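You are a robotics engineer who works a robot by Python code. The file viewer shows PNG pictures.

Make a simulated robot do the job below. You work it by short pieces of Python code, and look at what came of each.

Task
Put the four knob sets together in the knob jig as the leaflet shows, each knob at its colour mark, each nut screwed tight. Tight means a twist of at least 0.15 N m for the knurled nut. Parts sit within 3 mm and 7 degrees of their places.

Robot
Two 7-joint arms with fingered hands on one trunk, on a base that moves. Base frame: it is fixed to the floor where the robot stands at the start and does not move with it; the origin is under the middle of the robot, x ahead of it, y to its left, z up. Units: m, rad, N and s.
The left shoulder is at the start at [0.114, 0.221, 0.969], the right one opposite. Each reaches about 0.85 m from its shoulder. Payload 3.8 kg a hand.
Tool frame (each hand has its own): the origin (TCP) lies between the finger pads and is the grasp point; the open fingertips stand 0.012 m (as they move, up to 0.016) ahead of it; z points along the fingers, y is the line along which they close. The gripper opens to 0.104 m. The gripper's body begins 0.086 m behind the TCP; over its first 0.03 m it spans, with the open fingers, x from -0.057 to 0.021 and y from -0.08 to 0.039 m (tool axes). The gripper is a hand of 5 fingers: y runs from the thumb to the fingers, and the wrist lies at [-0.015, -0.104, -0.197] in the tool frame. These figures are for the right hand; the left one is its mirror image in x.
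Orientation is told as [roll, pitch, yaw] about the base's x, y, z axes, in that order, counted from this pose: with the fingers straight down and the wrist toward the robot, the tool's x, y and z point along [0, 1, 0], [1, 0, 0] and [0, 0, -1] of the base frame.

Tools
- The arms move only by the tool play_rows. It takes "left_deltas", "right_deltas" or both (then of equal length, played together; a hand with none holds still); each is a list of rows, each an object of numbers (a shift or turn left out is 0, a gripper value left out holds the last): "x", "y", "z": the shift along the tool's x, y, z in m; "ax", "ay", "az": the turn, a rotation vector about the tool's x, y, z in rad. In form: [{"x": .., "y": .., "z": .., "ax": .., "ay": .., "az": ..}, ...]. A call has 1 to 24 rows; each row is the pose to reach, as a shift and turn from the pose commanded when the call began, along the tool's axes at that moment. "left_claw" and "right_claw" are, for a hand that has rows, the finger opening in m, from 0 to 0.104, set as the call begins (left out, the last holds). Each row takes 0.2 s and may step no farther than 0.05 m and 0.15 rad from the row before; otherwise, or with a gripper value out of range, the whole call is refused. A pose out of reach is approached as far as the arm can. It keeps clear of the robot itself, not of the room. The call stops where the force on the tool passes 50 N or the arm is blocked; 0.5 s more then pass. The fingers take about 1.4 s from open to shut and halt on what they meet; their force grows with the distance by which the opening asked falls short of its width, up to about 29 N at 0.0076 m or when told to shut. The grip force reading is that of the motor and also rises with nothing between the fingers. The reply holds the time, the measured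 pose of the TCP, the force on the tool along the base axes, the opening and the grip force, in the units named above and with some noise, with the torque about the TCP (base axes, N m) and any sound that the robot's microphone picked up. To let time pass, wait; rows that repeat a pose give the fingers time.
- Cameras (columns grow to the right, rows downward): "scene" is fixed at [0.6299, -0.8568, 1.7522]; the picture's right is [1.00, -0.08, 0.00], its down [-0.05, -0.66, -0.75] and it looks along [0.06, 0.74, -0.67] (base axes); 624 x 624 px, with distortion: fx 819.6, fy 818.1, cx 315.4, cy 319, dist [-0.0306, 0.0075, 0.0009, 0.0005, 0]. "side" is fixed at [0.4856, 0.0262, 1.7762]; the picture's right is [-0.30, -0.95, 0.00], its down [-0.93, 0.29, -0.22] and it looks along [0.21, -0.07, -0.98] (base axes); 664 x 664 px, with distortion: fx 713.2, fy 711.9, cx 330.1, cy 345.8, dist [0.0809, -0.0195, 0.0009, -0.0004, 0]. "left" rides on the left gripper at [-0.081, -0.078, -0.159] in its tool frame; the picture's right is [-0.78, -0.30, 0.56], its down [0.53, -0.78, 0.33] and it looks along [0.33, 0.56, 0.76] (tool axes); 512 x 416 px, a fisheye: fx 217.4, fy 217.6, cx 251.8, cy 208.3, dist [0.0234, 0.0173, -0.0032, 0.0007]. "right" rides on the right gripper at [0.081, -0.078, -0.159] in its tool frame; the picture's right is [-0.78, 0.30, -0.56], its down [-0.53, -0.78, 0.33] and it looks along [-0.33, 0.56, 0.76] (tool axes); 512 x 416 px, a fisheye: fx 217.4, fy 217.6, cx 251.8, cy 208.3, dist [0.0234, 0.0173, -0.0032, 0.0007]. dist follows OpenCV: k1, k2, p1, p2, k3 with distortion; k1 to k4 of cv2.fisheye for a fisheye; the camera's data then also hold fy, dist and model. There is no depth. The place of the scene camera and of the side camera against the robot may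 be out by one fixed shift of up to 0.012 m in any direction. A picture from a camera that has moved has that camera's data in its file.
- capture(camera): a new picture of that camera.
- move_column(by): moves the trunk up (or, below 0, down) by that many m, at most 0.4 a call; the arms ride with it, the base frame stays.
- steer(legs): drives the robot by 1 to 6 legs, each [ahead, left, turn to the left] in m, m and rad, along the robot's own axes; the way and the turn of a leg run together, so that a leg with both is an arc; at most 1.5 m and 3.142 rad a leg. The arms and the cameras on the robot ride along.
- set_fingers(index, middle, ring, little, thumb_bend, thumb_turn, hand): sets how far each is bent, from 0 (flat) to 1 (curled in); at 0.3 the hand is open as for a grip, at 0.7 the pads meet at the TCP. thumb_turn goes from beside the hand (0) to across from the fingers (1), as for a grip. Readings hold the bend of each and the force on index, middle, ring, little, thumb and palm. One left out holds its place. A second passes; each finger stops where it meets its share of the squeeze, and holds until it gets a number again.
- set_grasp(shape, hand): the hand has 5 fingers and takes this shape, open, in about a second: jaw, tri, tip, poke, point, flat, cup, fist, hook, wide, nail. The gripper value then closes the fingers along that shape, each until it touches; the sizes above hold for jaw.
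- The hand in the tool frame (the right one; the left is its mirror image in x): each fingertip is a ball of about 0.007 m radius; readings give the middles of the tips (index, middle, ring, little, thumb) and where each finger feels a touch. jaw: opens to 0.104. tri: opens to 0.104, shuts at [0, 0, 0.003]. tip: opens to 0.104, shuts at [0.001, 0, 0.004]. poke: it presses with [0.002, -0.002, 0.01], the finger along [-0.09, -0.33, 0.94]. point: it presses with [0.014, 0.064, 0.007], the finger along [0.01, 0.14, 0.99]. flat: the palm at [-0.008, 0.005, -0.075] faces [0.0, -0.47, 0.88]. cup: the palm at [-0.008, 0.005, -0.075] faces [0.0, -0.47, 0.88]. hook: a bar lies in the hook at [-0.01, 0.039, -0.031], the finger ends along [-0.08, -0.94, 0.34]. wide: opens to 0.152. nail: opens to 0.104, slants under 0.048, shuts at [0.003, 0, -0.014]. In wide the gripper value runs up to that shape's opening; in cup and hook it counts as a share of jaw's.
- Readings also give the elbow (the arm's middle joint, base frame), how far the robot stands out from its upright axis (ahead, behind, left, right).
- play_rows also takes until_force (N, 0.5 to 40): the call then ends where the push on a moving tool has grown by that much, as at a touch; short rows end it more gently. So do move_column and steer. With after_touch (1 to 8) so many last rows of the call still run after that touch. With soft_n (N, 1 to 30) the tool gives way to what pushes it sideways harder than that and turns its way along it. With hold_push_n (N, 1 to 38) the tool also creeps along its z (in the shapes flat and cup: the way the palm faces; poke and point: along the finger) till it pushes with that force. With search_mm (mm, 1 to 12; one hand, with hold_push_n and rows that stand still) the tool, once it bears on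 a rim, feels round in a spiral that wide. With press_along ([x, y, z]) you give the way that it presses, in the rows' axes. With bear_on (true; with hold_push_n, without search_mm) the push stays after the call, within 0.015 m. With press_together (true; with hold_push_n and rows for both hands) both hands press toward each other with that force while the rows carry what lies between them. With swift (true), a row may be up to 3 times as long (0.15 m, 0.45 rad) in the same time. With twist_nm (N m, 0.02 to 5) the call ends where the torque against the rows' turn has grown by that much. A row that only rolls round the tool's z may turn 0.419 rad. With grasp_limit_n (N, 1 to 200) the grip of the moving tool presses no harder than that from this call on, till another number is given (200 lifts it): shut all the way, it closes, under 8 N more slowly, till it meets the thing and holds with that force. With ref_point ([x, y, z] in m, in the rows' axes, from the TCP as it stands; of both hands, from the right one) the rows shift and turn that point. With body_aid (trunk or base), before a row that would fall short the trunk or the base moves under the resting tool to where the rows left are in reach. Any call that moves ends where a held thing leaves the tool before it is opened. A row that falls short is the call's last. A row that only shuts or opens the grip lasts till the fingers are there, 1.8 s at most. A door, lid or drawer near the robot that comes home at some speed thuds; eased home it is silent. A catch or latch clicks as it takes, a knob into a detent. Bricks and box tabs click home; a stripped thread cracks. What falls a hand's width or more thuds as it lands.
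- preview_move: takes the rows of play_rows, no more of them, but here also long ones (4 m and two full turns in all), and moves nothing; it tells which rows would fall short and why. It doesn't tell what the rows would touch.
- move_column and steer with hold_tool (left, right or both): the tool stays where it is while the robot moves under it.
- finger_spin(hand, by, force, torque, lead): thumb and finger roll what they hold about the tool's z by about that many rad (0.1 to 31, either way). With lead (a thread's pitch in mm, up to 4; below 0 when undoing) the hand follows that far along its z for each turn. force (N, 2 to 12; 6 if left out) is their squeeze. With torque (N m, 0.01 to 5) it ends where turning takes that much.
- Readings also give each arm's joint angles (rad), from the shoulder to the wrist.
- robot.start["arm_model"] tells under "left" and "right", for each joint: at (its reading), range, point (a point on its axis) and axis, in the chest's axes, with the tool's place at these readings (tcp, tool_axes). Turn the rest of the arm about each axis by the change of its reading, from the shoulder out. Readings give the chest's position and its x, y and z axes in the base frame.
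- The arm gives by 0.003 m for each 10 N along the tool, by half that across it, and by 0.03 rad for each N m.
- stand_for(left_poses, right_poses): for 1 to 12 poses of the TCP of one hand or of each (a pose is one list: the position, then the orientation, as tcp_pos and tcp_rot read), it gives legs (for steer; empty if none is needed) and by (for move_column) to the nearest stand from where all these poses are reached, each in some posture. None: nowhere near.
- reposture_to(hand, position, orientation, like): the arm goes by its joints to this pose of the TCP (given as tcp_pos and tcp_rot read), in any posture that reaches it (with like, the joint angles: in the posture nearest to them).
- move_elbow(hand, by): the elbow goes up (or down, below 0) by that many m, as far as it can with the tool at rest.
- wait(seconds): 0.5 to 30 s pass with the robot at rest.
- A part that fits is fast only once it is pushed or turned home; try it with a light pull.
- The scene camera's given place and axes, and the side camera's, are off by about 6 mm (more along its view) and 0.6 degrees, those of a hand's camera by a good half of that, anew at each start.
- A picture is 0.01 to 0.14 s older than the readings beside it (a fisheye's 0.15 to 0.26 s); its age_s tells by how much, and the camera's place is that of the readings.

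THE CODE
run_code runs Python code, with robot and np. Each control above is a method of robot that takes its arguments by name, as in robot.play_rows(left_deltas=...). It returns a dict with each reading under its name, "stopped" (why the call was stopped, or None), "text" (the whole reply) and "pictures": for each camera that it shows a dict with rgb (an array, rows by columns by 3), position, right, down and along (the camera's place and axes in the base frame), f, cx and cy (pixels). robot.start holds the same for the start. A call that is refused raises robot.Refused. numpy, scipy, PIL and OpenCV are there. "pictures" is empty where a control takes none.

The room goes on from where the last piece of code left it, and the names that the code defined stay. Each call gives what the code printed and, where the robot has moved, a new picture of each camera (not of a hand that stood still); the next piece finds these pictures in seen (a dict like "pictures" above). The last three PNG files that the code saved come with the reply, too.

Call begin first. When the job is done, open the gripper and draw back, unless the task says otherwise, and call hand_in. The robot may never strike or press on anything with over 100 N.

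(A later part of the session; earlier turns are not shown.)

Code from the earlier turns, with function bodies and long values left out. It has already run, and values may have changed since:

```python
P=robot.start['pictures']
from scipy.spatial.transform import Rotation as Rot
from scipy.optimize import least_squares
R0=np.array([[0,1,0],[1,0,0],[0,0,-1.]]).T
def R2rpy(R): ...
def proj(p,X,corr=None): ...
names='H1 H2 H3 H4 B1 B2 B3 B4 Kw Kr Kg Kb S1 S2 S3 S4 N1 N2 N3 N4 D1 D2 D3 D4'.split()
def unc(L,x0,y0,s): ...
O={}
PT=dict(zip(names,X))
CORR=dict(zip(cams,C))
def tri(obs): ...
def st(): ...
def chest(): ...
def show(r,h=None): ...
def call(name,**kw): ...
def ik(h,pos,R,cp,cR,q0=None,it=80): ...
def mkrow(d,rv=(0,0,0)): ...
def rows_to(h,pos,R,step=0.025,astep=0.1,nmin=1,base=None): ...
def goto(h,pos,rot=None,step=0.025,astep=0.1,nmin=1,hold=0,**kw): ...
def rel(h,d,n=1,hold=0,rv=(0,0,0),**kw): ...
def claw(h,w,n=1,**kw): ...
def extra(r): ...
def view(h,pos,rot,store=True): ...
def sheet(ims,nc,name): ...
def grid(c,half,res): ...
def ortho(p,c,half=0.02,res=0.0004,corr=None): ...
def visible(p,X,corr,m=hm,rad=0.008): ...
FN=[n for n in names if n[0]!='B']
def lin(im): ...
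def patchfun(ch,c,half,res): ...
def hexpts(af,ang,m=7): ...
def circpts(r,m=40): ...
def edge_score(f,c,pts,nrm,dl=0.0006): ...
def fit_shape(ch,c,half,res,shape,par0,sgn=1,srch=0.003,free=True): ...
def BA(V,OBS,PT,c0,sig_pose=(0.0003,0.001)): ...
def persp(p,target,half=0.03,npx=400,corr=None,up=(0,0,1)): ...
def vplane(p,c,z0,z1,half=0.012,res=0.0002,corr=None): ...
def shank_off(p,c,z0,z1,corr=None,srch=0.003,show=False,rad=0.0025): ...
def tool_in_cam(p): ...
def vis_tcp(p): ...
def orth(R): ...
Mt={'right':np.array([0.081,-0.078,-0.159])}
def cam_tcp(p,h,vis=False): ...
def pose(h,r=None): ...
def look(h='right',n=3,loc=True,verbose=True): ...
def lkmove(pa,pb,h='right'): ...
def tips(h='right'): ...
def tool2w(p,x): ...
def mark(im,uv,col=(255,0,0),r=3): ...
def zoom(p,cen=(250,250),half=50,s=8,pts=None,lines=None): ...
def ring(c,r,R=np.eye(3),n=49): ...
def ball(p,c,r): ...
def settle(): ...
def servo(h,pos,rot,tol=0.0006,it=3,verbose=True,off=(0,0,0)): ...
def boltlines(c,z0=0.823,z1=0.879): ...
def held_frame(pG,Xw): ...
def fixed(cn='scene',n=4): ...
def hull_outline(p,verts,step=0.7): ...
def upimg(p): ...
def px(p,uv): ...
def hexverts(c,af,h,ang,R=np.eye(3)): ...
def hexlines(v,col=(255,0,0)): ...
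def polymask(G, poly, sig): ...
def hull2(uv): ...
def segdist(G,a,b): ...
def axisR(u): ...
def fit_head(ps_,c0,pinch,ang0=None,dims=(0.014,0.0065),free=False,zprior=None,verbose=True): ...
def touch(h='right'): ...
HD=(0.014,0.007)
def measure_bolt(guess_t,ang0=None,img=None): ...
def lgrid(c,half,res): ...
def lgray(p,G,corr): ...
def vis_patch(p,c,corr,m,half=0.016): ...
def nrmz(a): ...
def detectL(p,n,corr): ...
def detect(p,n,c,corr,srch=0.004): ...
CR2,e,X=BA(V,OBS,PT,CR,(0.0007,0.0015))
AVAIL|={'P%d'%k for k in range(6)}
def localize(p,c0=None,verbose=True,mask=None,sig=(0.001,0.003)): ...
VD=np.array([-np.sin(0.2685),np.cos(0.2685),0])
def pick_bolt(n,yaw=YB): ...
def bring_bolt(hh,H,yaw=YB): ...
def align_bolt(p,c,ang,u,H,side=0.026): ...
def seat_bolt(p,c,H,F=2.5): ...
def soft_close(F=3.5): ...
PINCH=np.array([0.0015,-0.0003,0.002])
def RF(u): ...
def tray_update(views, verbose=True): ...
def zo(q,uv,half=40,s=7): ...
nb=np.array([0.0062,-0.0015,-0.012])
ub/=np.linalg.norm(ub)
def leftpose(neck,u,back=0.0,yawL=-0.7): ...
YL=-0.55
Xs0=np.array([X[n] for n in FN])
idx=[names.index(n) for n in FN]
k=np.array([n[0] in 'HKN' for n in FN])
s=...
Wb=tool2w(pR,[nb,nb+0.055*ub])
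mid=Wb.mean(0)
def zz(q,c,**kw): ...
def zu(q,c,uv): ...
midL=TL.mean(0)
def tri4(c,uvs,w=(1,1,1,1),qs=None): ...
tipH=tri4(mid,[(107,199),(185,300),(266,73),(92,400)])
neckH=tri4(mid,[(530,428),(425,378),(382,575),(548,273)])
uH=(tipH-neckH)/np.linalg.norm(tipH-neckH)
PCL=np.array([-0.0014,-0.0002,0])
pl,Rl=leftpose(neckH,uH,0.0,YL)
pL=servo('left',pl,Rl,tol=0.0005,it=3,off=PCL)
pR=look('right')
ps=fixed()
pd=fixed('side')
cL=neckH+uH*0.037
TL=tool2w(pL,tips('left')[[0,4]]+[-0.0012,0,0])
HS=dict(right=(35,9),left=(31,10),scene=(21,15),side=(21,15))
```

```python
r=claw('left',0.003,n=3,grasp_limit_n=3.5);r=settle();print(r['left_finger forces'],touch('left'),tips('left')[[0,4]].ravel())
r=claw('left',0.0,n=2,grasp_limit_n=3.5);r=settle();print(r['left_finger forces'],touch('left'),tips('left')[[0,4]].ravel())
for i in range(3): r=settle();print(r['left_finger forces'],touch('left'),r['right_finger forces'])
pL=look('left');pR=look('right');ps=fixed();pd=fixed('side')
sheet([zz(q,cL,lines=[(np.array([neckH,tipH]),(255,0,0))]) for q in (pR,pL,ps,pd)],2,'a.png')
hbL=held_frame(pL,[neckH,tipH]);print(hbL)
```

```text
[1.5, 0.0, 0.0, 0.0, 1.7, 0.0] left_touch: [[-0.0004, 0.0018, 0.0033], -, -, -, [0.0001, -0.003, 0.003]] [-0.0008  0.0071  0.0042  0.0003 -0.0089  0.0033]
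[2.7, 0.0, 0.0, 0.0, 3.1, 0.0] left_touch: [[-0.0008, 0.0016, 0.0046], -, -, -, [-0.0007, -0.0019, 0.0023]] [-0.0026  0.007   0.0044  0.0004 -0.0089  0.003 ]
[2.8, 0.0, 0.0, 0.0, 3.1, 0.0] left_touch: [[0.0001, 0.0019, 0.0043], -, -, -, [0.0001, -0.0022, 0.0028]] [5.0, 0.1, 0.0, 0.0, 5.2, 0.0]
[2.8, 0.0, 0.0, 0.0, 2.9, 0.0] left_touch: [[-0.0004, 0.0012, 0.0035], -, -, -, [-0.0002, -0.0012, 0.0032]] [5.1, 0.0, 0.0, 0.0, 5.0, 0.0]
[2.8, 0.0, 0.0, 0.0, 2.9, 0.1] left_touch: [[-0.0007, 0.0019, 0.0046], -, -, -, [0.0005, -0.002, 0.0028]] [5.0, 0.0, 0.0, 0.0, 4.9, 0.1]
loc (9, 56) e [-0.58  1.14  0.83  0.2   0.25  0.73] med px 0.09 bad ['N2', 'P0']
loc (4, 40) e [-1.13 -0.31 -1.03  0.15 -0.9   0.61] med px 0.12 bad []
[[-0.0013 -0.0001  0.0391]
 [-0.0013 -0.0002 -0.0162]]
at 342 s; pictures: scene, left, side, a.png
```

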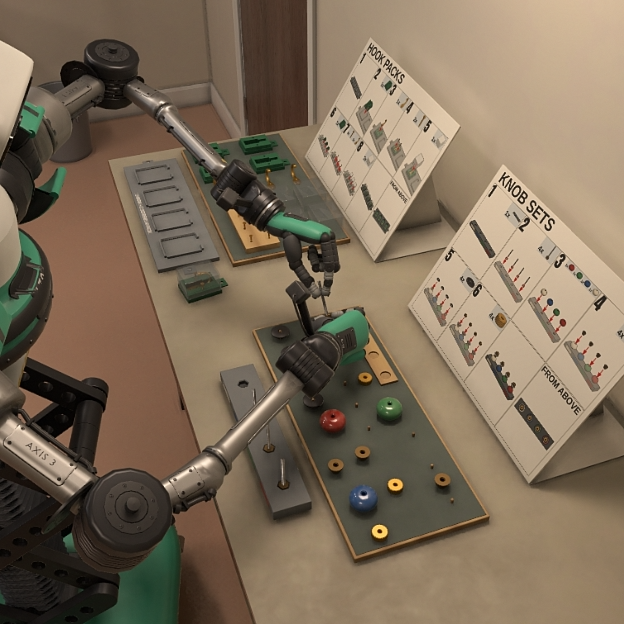

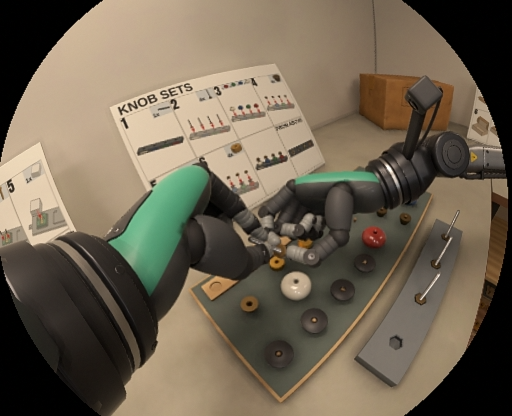

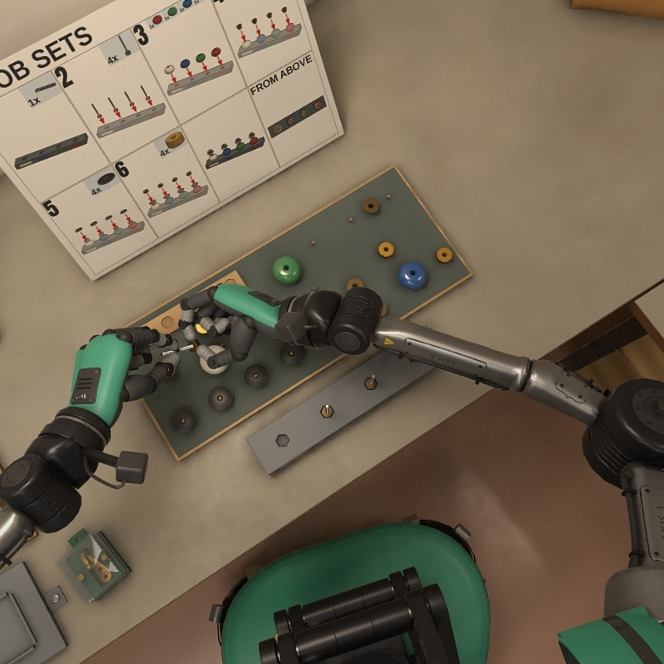

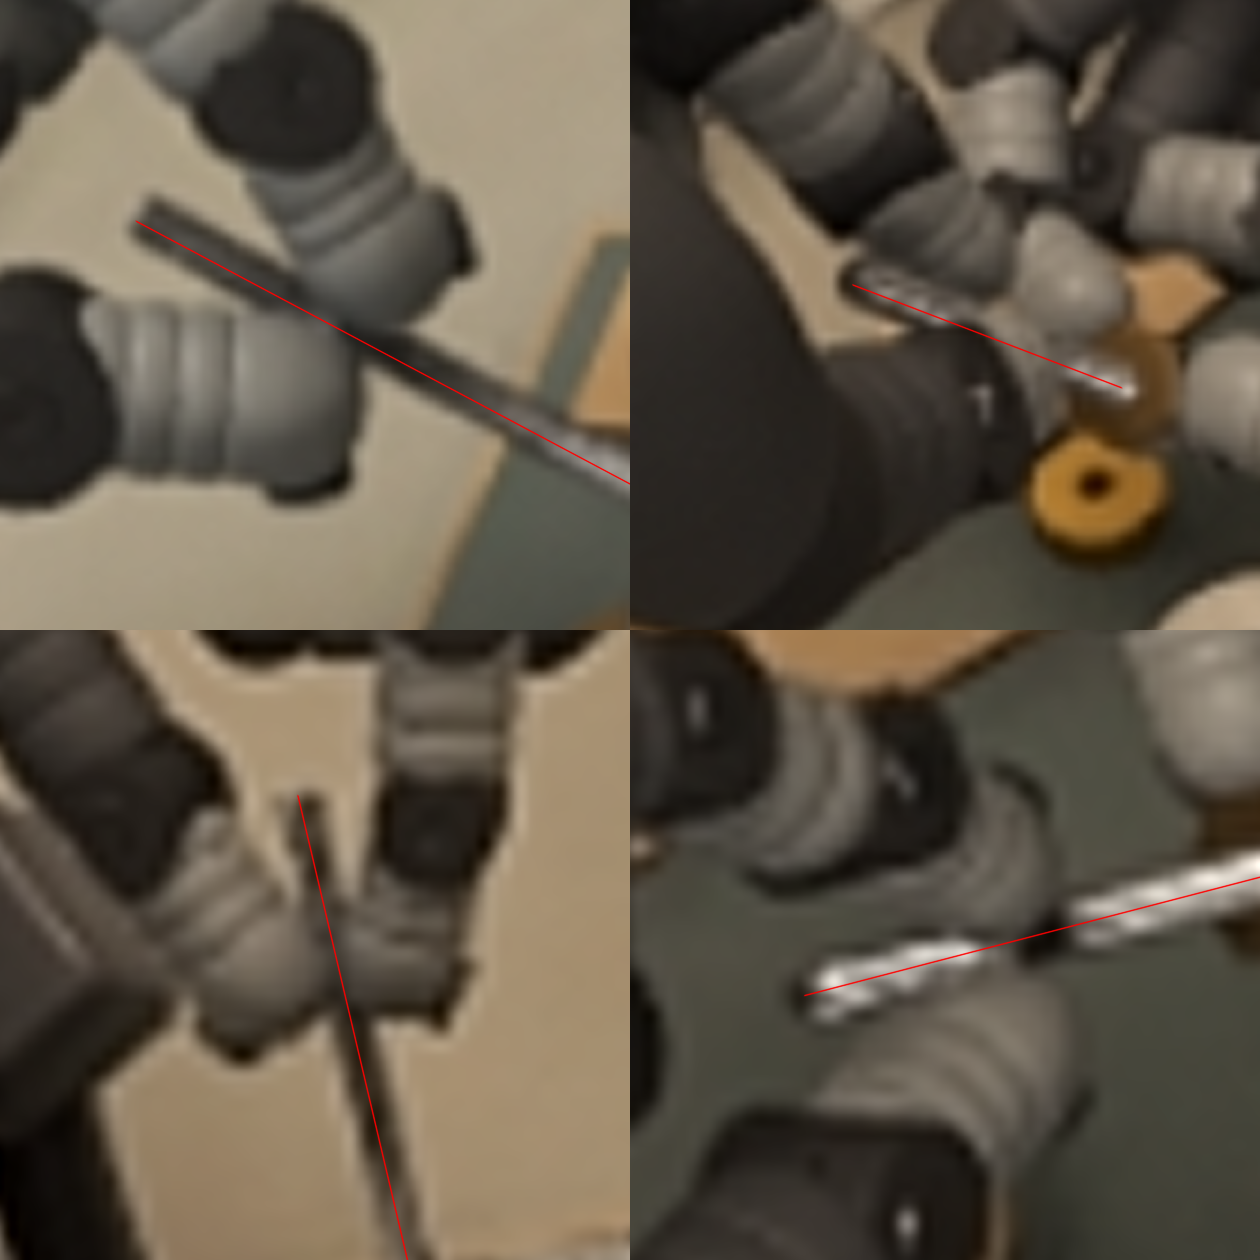

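```python
r=claw('right',0.036,n=2);print(r['left_finger forces'],touch('left'),r['right_finger forces'])
r=call('play_rows',right_deltas=[mkrow(np.array([-0.008,0,-0.09])*(i+1)/4) for i in range(4)]);print(r['stopped'],r['left_finger forces'],touch('left'))
r=goto('right',[0.74,-0.06,0.99],Rot.from_euler('z',0.2).as_matrix()@Rot.from_euler('x',0.5).as_matrix()@R0,step=0.04,astep=0.14)
r=goto('left',[0.68,0.16,0.92],[0,0,-0.2],step=0.015,astep=0.08);print(r['left_finger forces'],touch('left'))
r=goto('right',[0.72,-0.25,0.99],[0,0,0.1],step=0.04,astep=0.14);show(r);print(touch('left'))
```

```text
[2.8, 0.0, 0.0, 0.1, 2.6, 0.1] left_touch: [[0.0002, 0.0024, 0.0024], -, -, -, [0.0006, -0.0028, 0.0028]] [0.0, 0.1, 0.0, 0.0, 0.0, 0.1]
None [2.8, 0.0, 0.1, 0.0, 2.7, 0.0] left_touch: [[0.0001, 0.0024, 0.0027], -, -, -, [0.0012, -0.0016, 0.0035]]
[2.6, 0.0, 0.0, 0.0, 2.4, 0.0] left_touch: [[0.0, 0.0025, 0.0045], -, -, -, [-0.0001, -0.0025, 0.0032]]
t=349.8 stopped=None
 left pos [0.6786 0.1579 0.9208] rot [-0.005  0.001 -0.201] F [0.0, -0.2, -0.5] M [-0.01, 0.01, -0.03] w 0.0012 gf 3.6 ff [2.5, 0.0, 0.0, 0.0, 2.4, 0.1] q [ 2.12  0.88 -2.07  2.14  1.05 -0.99  1.26]
 right pos [ 0.721  -0.2484  0.9871] rot [ 0.002 -0.005  0.104] F [0.2, -0.1, 0.3] M [0.0, -0.02, 0.01] w 0.0359 gf 0.0 ff [0.0, 0.0, 0.1, 0.0, 0.0, 0.0] q [ 1.5   1.28 -1.19  1.94 -1.91  1.19 -2.56]
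left_touch: [[-0.0001, 0.0027, 0.0045], -, -, -, [-0.0001, -0.0024, 0.0031]]
at 350 s; pictures: scene, right, left, side
```

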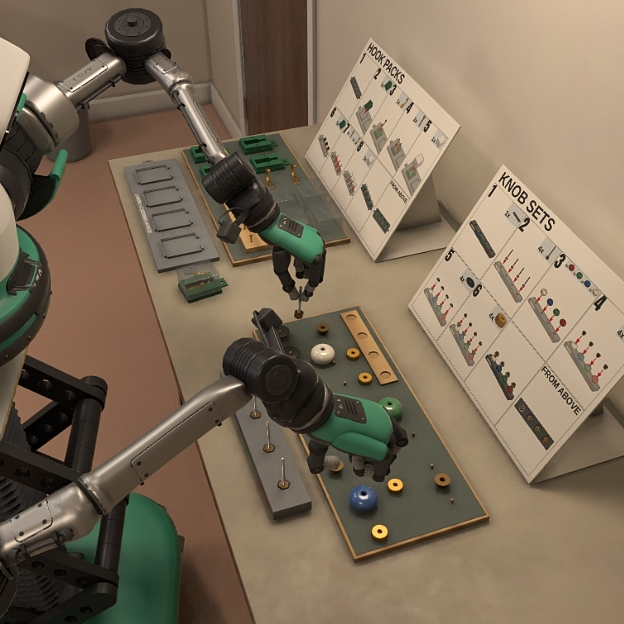

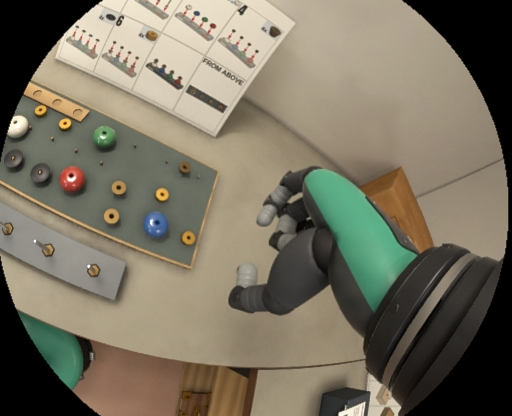

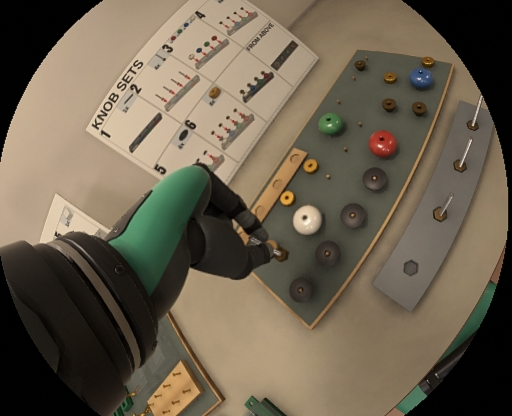

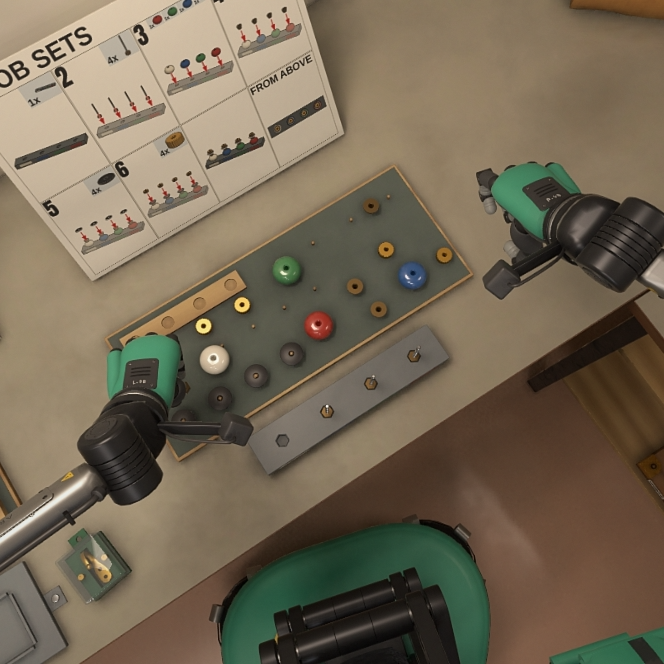

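```python
def measure_bolt(guess_t,ang0=None,img=None,h='left'):
    p=look(h,verbose=False);ps=fixed();pin=tool2w(p,PINCH);g=tool2w(p,guess_t)
    c,ang,_=fit_head([p,ps],g,pin,ang0,dims=(0.014,0.0075),zprior=(g[2],0.001))
    u=(pin-c)/np.linalg.norm(pin-c);print('  in hand',np.round(held_frame(p,c)*1e3,2),'tilt deg',np.round(np.degrees(u[:2]),1),touch(h),st()[h+'_finger forces'])
    if img:
        v=hexverts(c,0.014,0.0075,ang,axisR(u))
        sheet([zoom(q,proj(q,c,q['corr']),25,12,lines=hexlines(v)+[(np.array([c,c+1.5*(pin-c)]),(255,0,0))]) for q in (p,ps)],2,img)
    return p,c,ang,u
PINCH=np.array([-0.0012,0.0,0.003])
side=PT['H1']+VD*0.022
r=goto('left',np.r_[side[:2],0.915],[0,0,-0.3],step=0.02);r=goto('left',np.r_[side[:2],0.878],[0,0,-0.3],step=0.012);settle();show(st(),'left')
AVAIL.discard('H1')
p,c,ang,u=measure_bolt(hbL[0]+[0,-0.001,0],None,'a.png')
```

```text
t=353.4 stopped=None
 left pos [0.5764 0.0842 0.8796] rot [ 0.002 -0.003 -0.298] F [-0.5, -0.6, 0.1] M [-0.01, 0.02, 0.01] w 0.0012 gf 2.4 ff [2.5, 0.0, 0.0, 0.0, 2.4, 0.0] q [ 2.01  0.7  -2.06  2.37  0.81 -1.14  1.62]
head [577.31  86.4  833.69] ang-0.792 deg -5.3 [] rms 7.1
  in hand [ 1.9  -0.61 44.52] tilt deg [-0.7 -4.4] left_touch: [[0.0001, 0.002, 0.0036], -, -, -, [-0.0001, -0.0014, 0.0039]] [2.5, 0.0, 0.0, 0.0, 2.4, 0.0]
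at 353 s; pictures: scene, left, side, a.png
```

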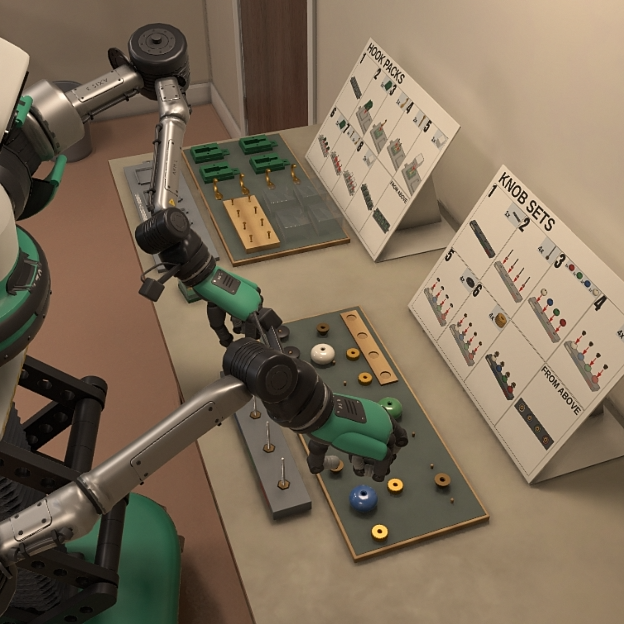

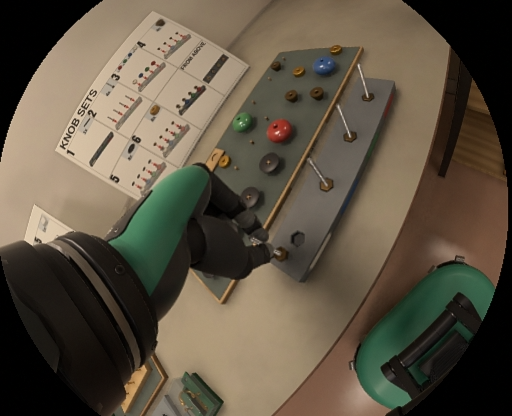

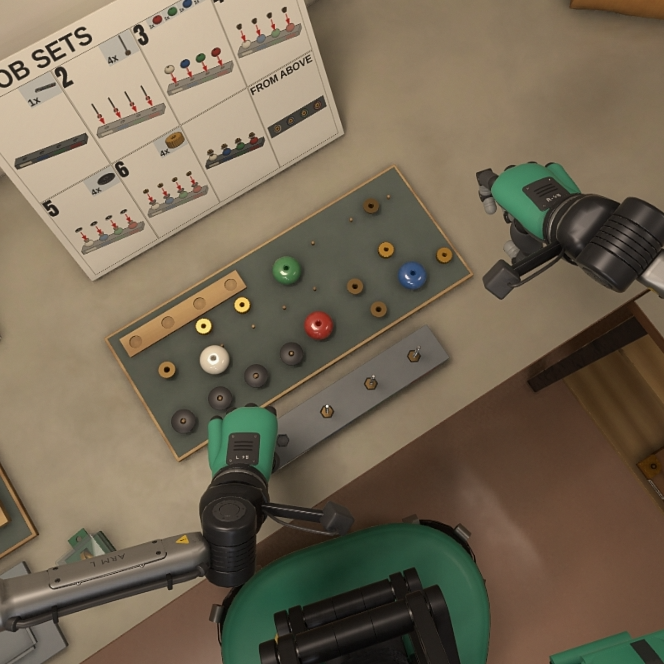

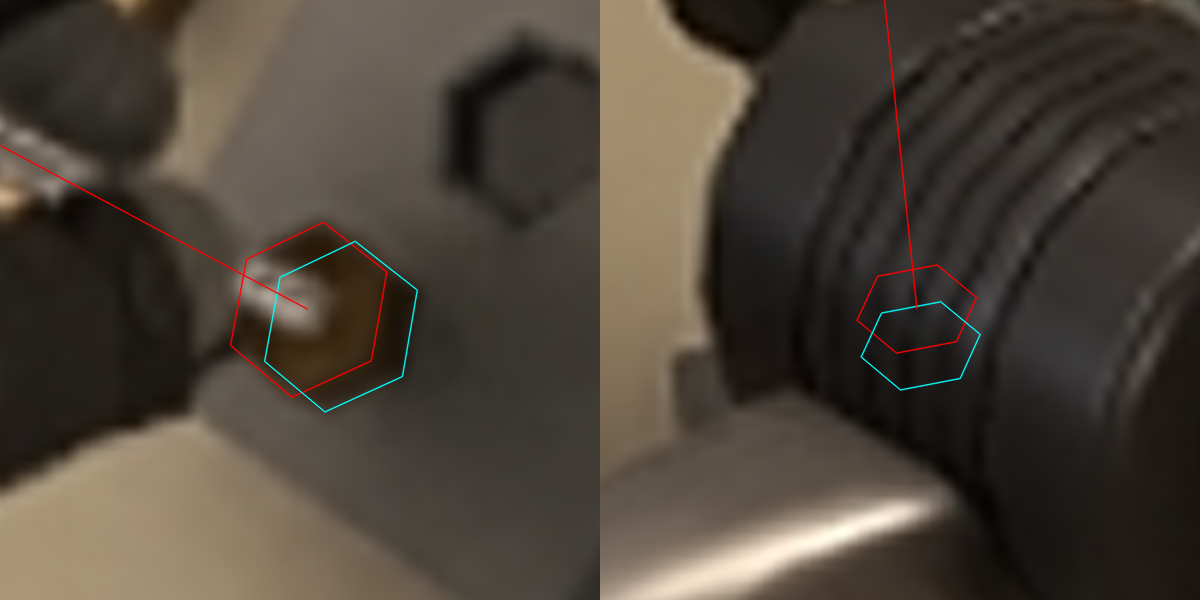

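```python
r=goto('right',[0.78,-0.42,0.95],[0,0,0.0],step=0.04);settle()
p,c,ang,u=measure_bolt(hbL[0]+[0,-0.001,0],None,'a.png')
```

```text
head [575.17  85.08 837.95] ang-0.792 deg -3.9 [] rms 8.2
  in hand [ 0.03 -2.45 40.26] tilt deg [ 2.8 -3. ] left_touch: [[0.0006, 0.0025, 0.0044], -, -, -, [0.0006, -0.0021, 0.0033]] [2.5, 0.0, 0.0, 0.0, 2.4, 0.0]
at 355 s; pictures: scene, right, side, a.png
```

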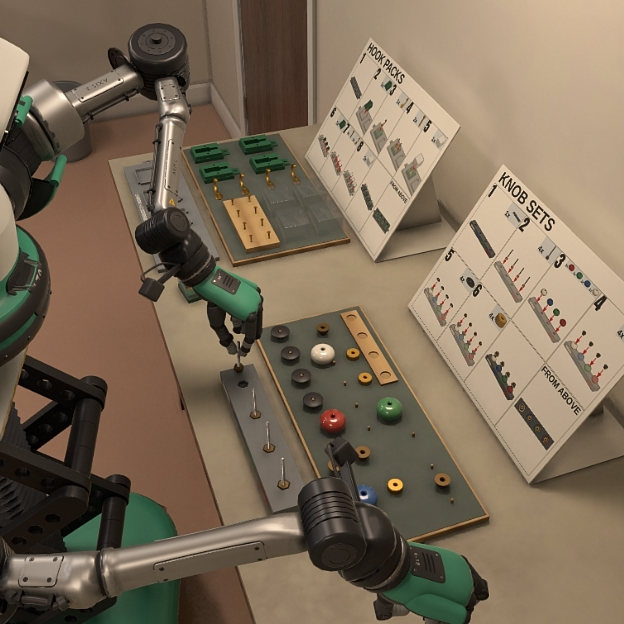

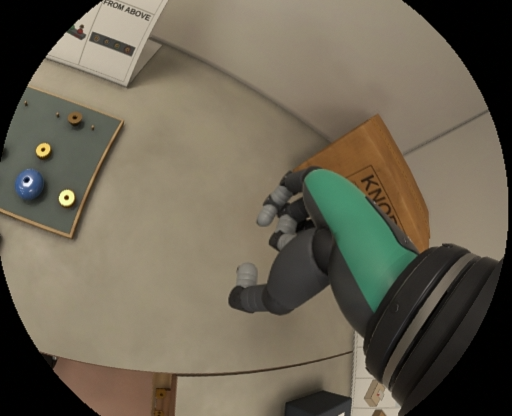

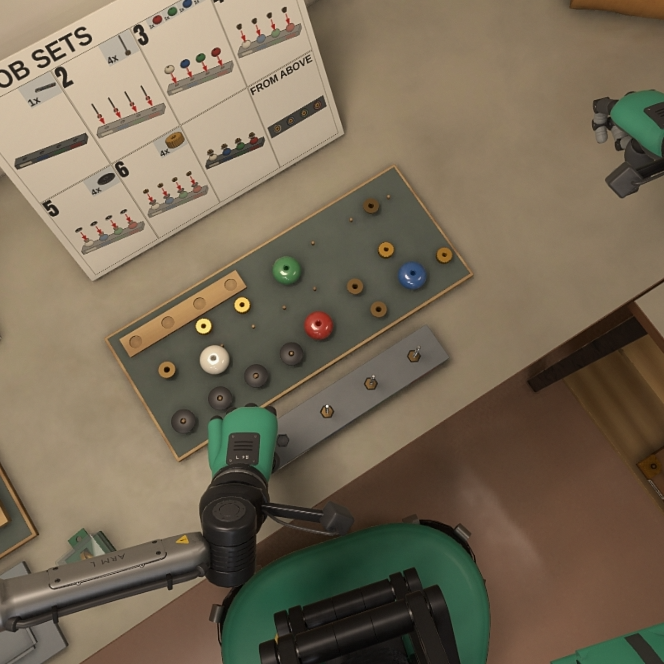

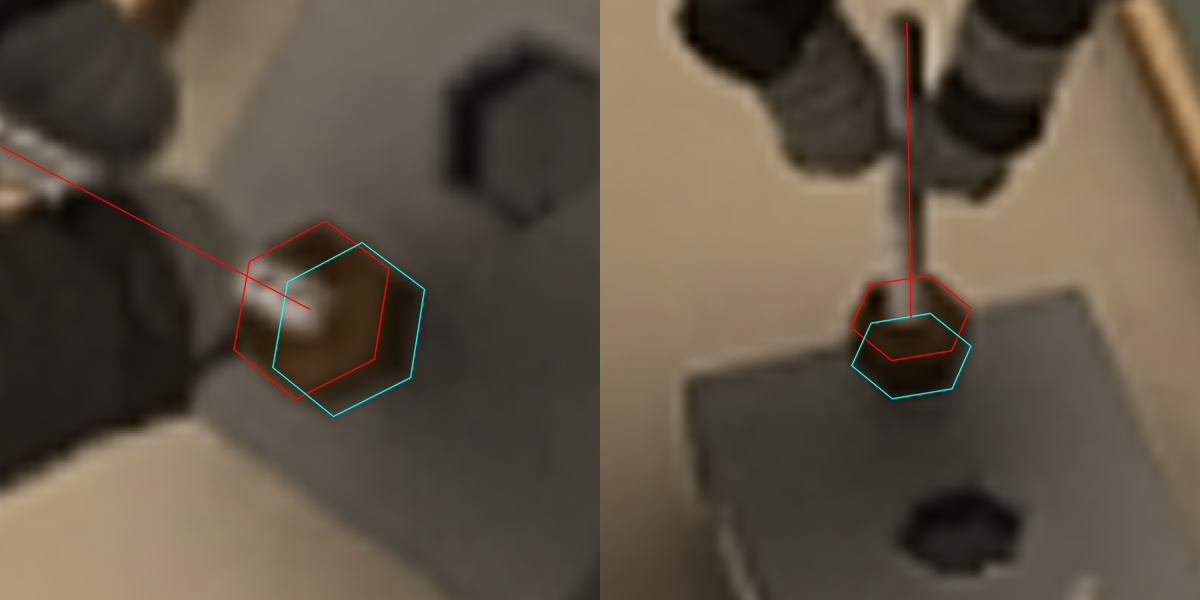

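```python
Rn=Rot.from_euler('z',0.792-ang).as_matrix()@axisR(u).T@p['vt'][1];hh=held_frame(p,c);print(R2rpy(Rn))
goto('left',np.r_[(PT['H1']+VD*0.019)[:2],0.8325]-Rn@hh,Rn,step=0.01,astep=0.05);settle()
p,c,ang,u=measure_bolt(hh,0.792,'b.png')
if abs(ang-.792)<0.07 and np.abs(u[:2]).max()<0.04:
    hh=held_frame(p,c);Rn=p['vt'][1]
    p=servo('left',PT['H1']+[0,0,0.011],Rn,tol=0.0005,it=4,off=hh)
    r=rel('left',[0,0,-0.013],n=13,until_force=2);print(r['stopped'],r['left_force'])
    r=settle();p=look('left');ps=fixed();c=tool2w(p,hh);print('off',(c-PT['H1'])*1e3,r['left_force'],touch('left'),r['left_finger forces'])
    v=hexverts(PT['H1']+[0,0,.001],HD[0],HD[1],0.792)
    sheet([zoom(q,proj(q,c,q['corr']),25,12,lines=hexlines(v)[:1]) for q in (p,ps)],2,'a.png')
```

```text
[-0.0329 -0.0655 -0.2298]
head [575.59  83.17 831.52] ang-0.792 deg 0.9 [] rms 7.8
  in hand [ 0.39 -2.66 40.28] tilt deg [-0.  -0.6] left_touch: [[0.0005, 0.001, 0.0041], -, -, -, [0.0002, -0.001, 0.003]] [2.4, 0.0, 0.0, 0.0, 2.3, 0.1]
 servo err [  5.3  -20.65  -0.64] [-0.2 -0.3  0.2]
 servo err [-0.96  0.64  0.72] [-0.5  0.1 -0.3]
 servo err [-0.21 -0.47 -0.64] [-0.4  0.3 -0.2]
 servo err [-0.3  -0.41 -0.48] [-0.3  0.2 -0.1]
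 servo err [0.68 0.7  1.08] [-0.4 -0.5  0.3]
stopped in row 13 (left hand): the force on the tool changed by as much as was asked; the commanded pose now lies on the row's line, as far along as the tool got [0.1, 0.1, 0.3]
loc (1, 69) e [ 0.61 -0.51  0.34  2.91 -2.03 -0.18] med px 0.05 bad []
off [-0.3009 -1.07   -0.8534] [-0.2, -0.2, -0.6] None [0.0, 0.0, 0.0, 0.0, 0.0, 0.0]
at 366 s; pictures: scene, left, side, b.png, a.png
```

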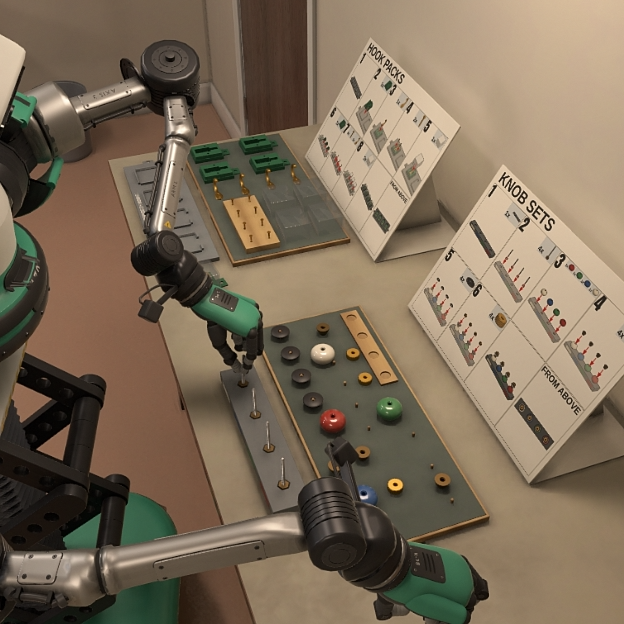

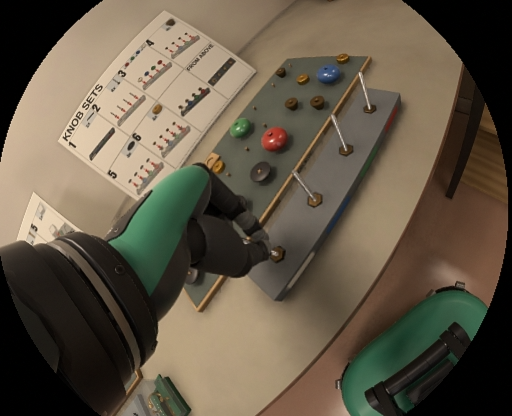

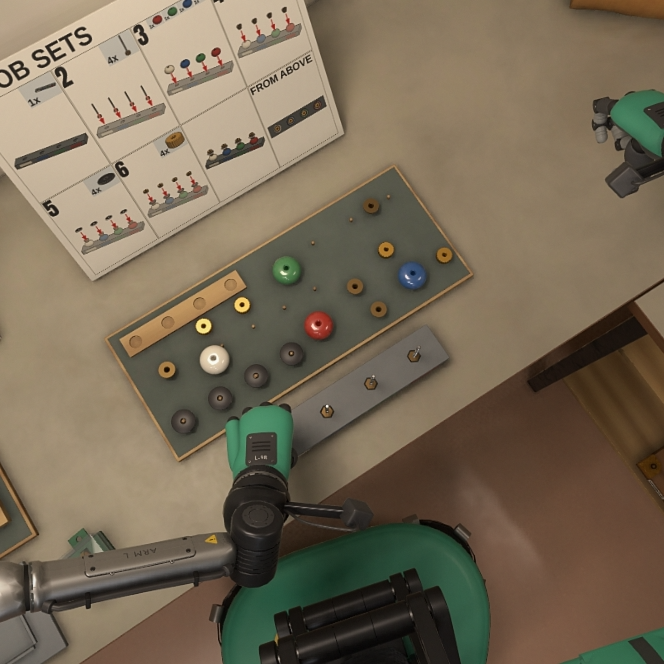

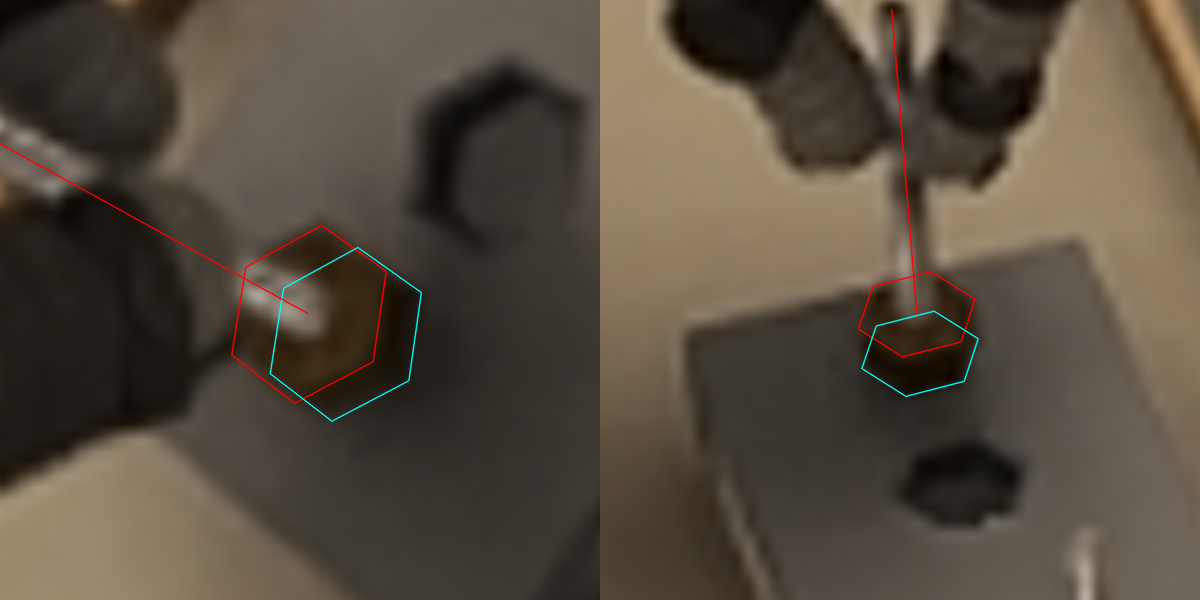

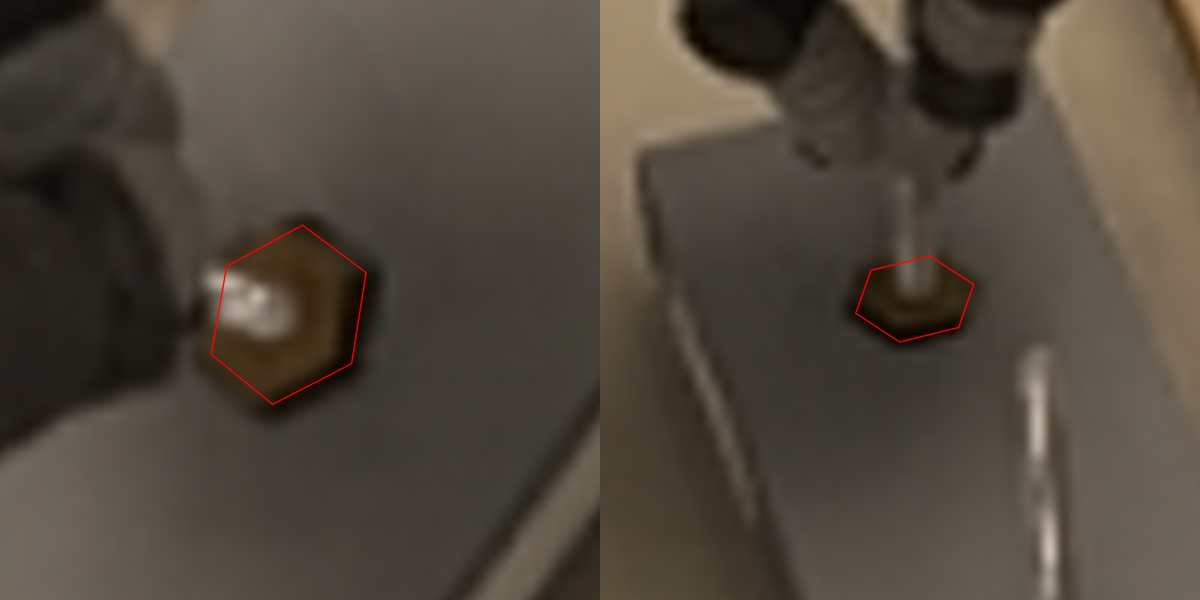

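```python
print(tips('left'),st()['left_width'],p['vt'][0],held_frame(p,[PT['H1']+[0,0,0.001],PT['H1']+[0,0,0.038]]))
L_=boltlines(PT['H1'],0.8213,0.877);pd=fixed('side')
sheet([zoom(p,proj(p,PT['H1']+[0,0,.03],p['corr']),30,12,lines=L_),zoom(ps,proj(ps,PT['H1']+[0,0,.03],ps['corr']),24,15,lines=L_),zoom(p,proj(p,PT['H1']+[0,0,.03],p['corr']),30,12),zoom(ps,proj(ps,PT['H1']+[0,0,.03],ps['corr']),24,15)],2,'a.png')
```

```text
[[-0.0017  0.0034  0.003 ]
 [ 0.0091 -0.0027 -0.0544]
 [ 0.0251 -0.0059 -0.0613]
 [ 0.0376 -0.0067 -0.0672]
 [ 0.0001 -0.005   0.001 ]] 0.0006 [0.5807 0.0623 0.8594] [[ 0.0014 -0.0025  0.0384]
 [ 0.0003  0.0001  0.0015]]
at 366 s; pictures: a.png
```

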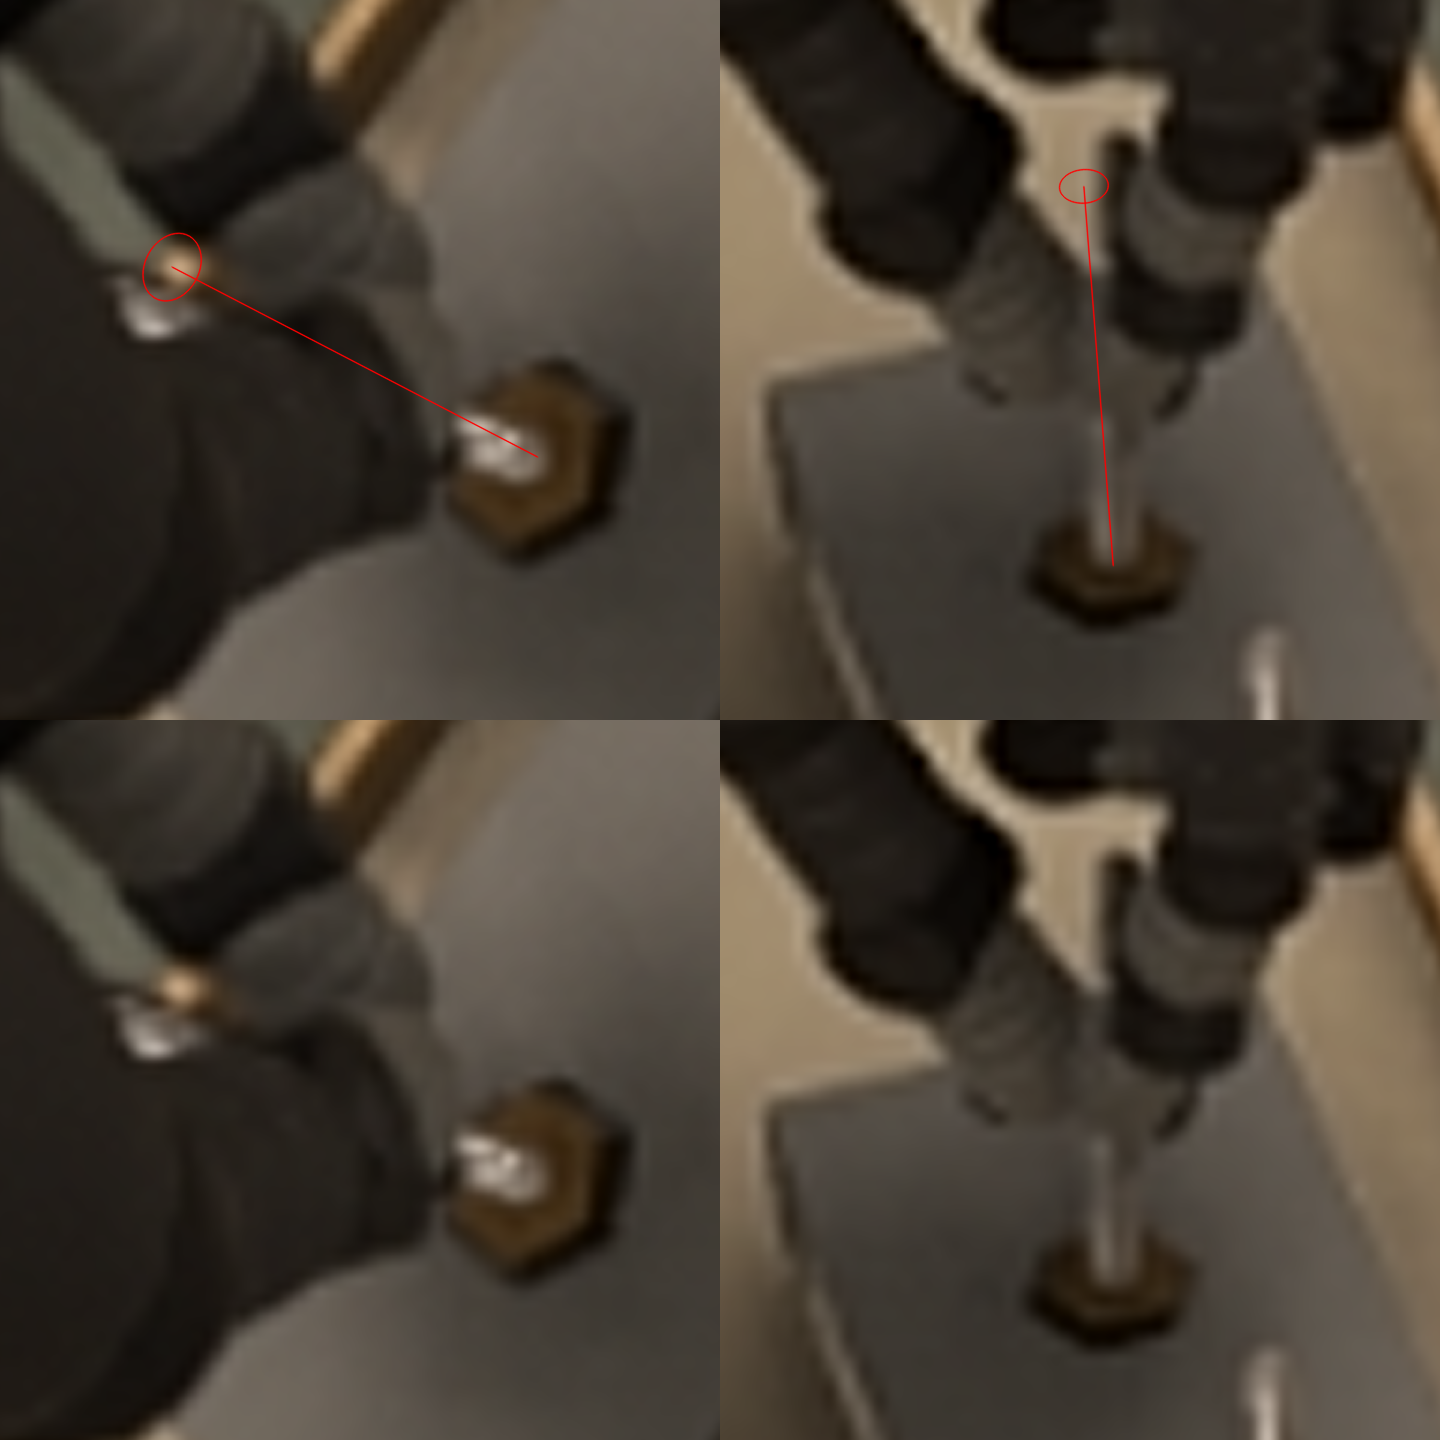

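```python
r=claw('left',0.022,n=3);r=call('wait',seconds=1.0);print(extra(r))
p=look('left');ps=fixed()
sheet([zoom(p,proj(p,PT['H1']+[0,0,.03],p['corr']),30,12,lines=L_),zoom(ps,proj(ps,PT['H1']+[0,0,.03],ps['corr']),24,15,lines=L_)],2,'a.png')
```

```text
[]
loc (1, 69) e [ 0.58 -0.44  0.34  3.   -2.12 -0.21] med px 0.05 bad ['D4']
at 368 s; pictures: scene, left, side, a.png
```

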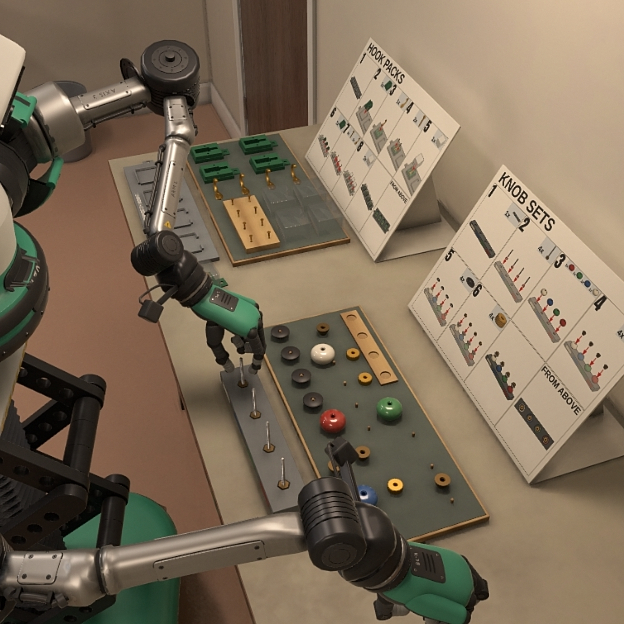

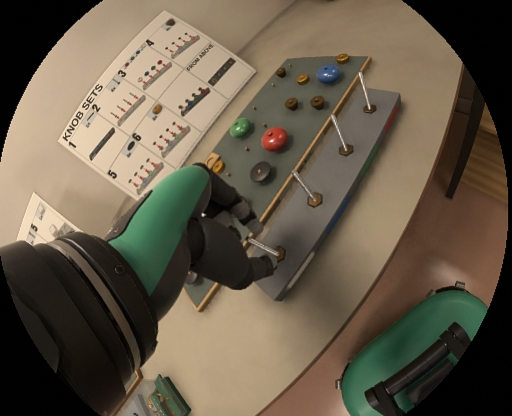

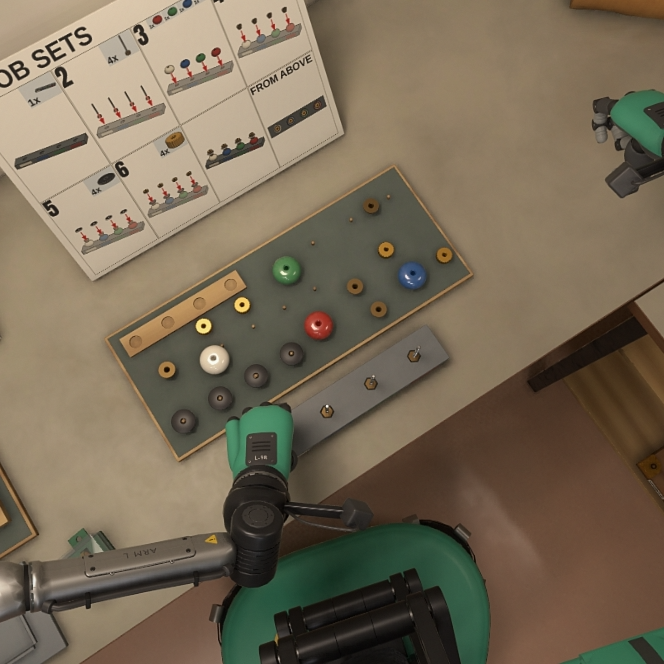

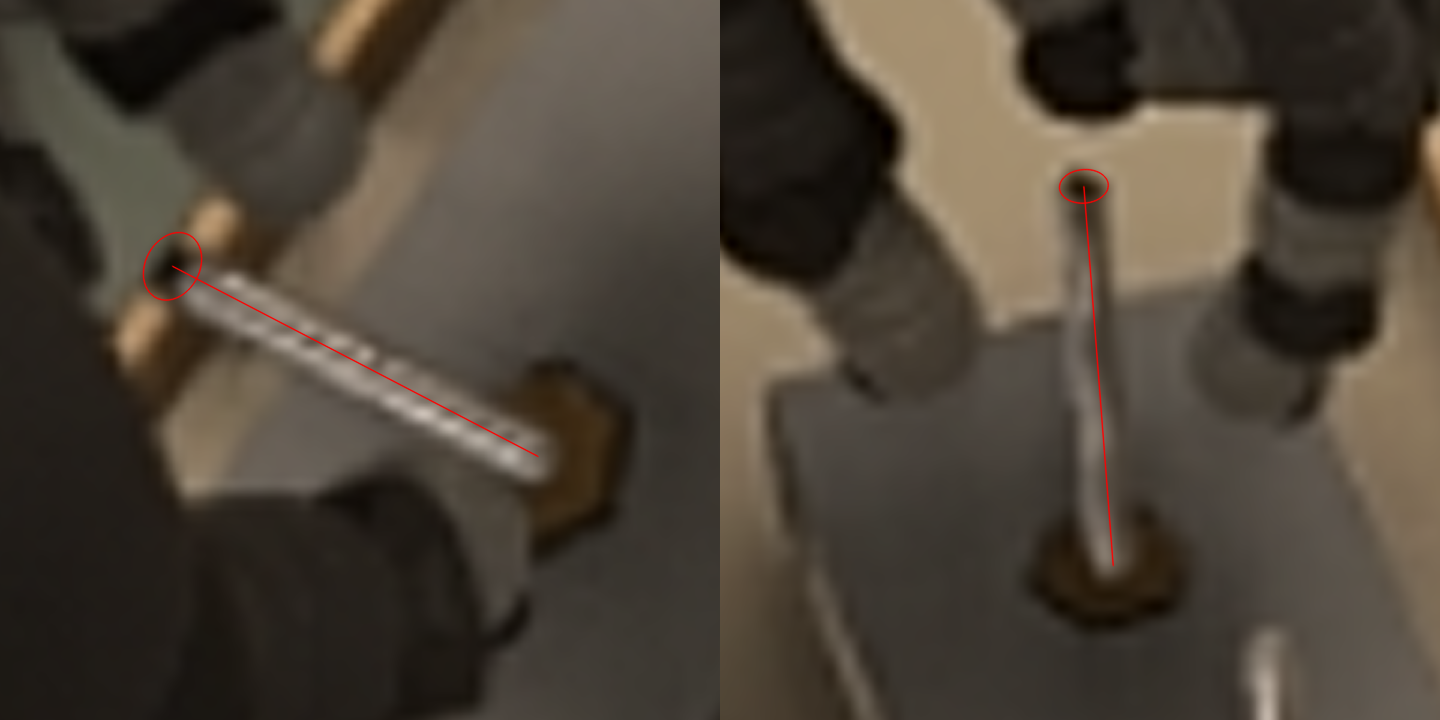

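```python
r=rel('left',[0,0,0.03],n=4);r=rel('left',[0,0,0.04],n=2);settle();BV=[look('left')]
r=goto('left',[0.66,0.16,0.96],[0,0,-0.5]);settle();BV.append(look('left'))
Rlow=Rot.from_euler('z',-1.05).as_matrix()@Rot.from_euler('y',-0.85).as_matrix()@R0
plow=np.array([0.775,0.19,0.895])
q,e,m,j,el=ik('left',plow,Rlow,*chest());print(np.round(q,2),e,m,j,el,'cam',plow+Rlow@Mt['left'],'wrist',plow+Rlow@np.array([.015,-.104,-.197]))
d,rv,n=rows_to('left',plow,Rlow);print(robot.preview_move(left_deltas=[mkrow(d,rv)])['text'])
```

```text
loc (5, 61) e [ 0.09  1.77  0.4   2.56 -0.72  2.53] med px 0.07 bad []
loc (13, 57) e [ 0.53  0.82 -0.14  1.66 -1.5   1.39] med px 0.07 bad ['S1']
[ 1.29  1.01 -1.57  1.44  0.23  0.63  1.01] 4.3073989814478043e-16 0.9940997397334799 2 [0.3979 0.4986 1.0742] cam [0.6197 0.298  0.9413] wrist [0.6802 0.3854 0.9469]
every row is in reach
left fingertips at the last pose, as now bent (base frame): [[0.782, 0.177, 0.906], [0.764, 0.228, 0.923], [0.774, 0.242, 0.926], [0.78, 0.253, 0.93], [0.769, 0.199, 0.879]]
at 373 s; pictures: scene, left, side
```

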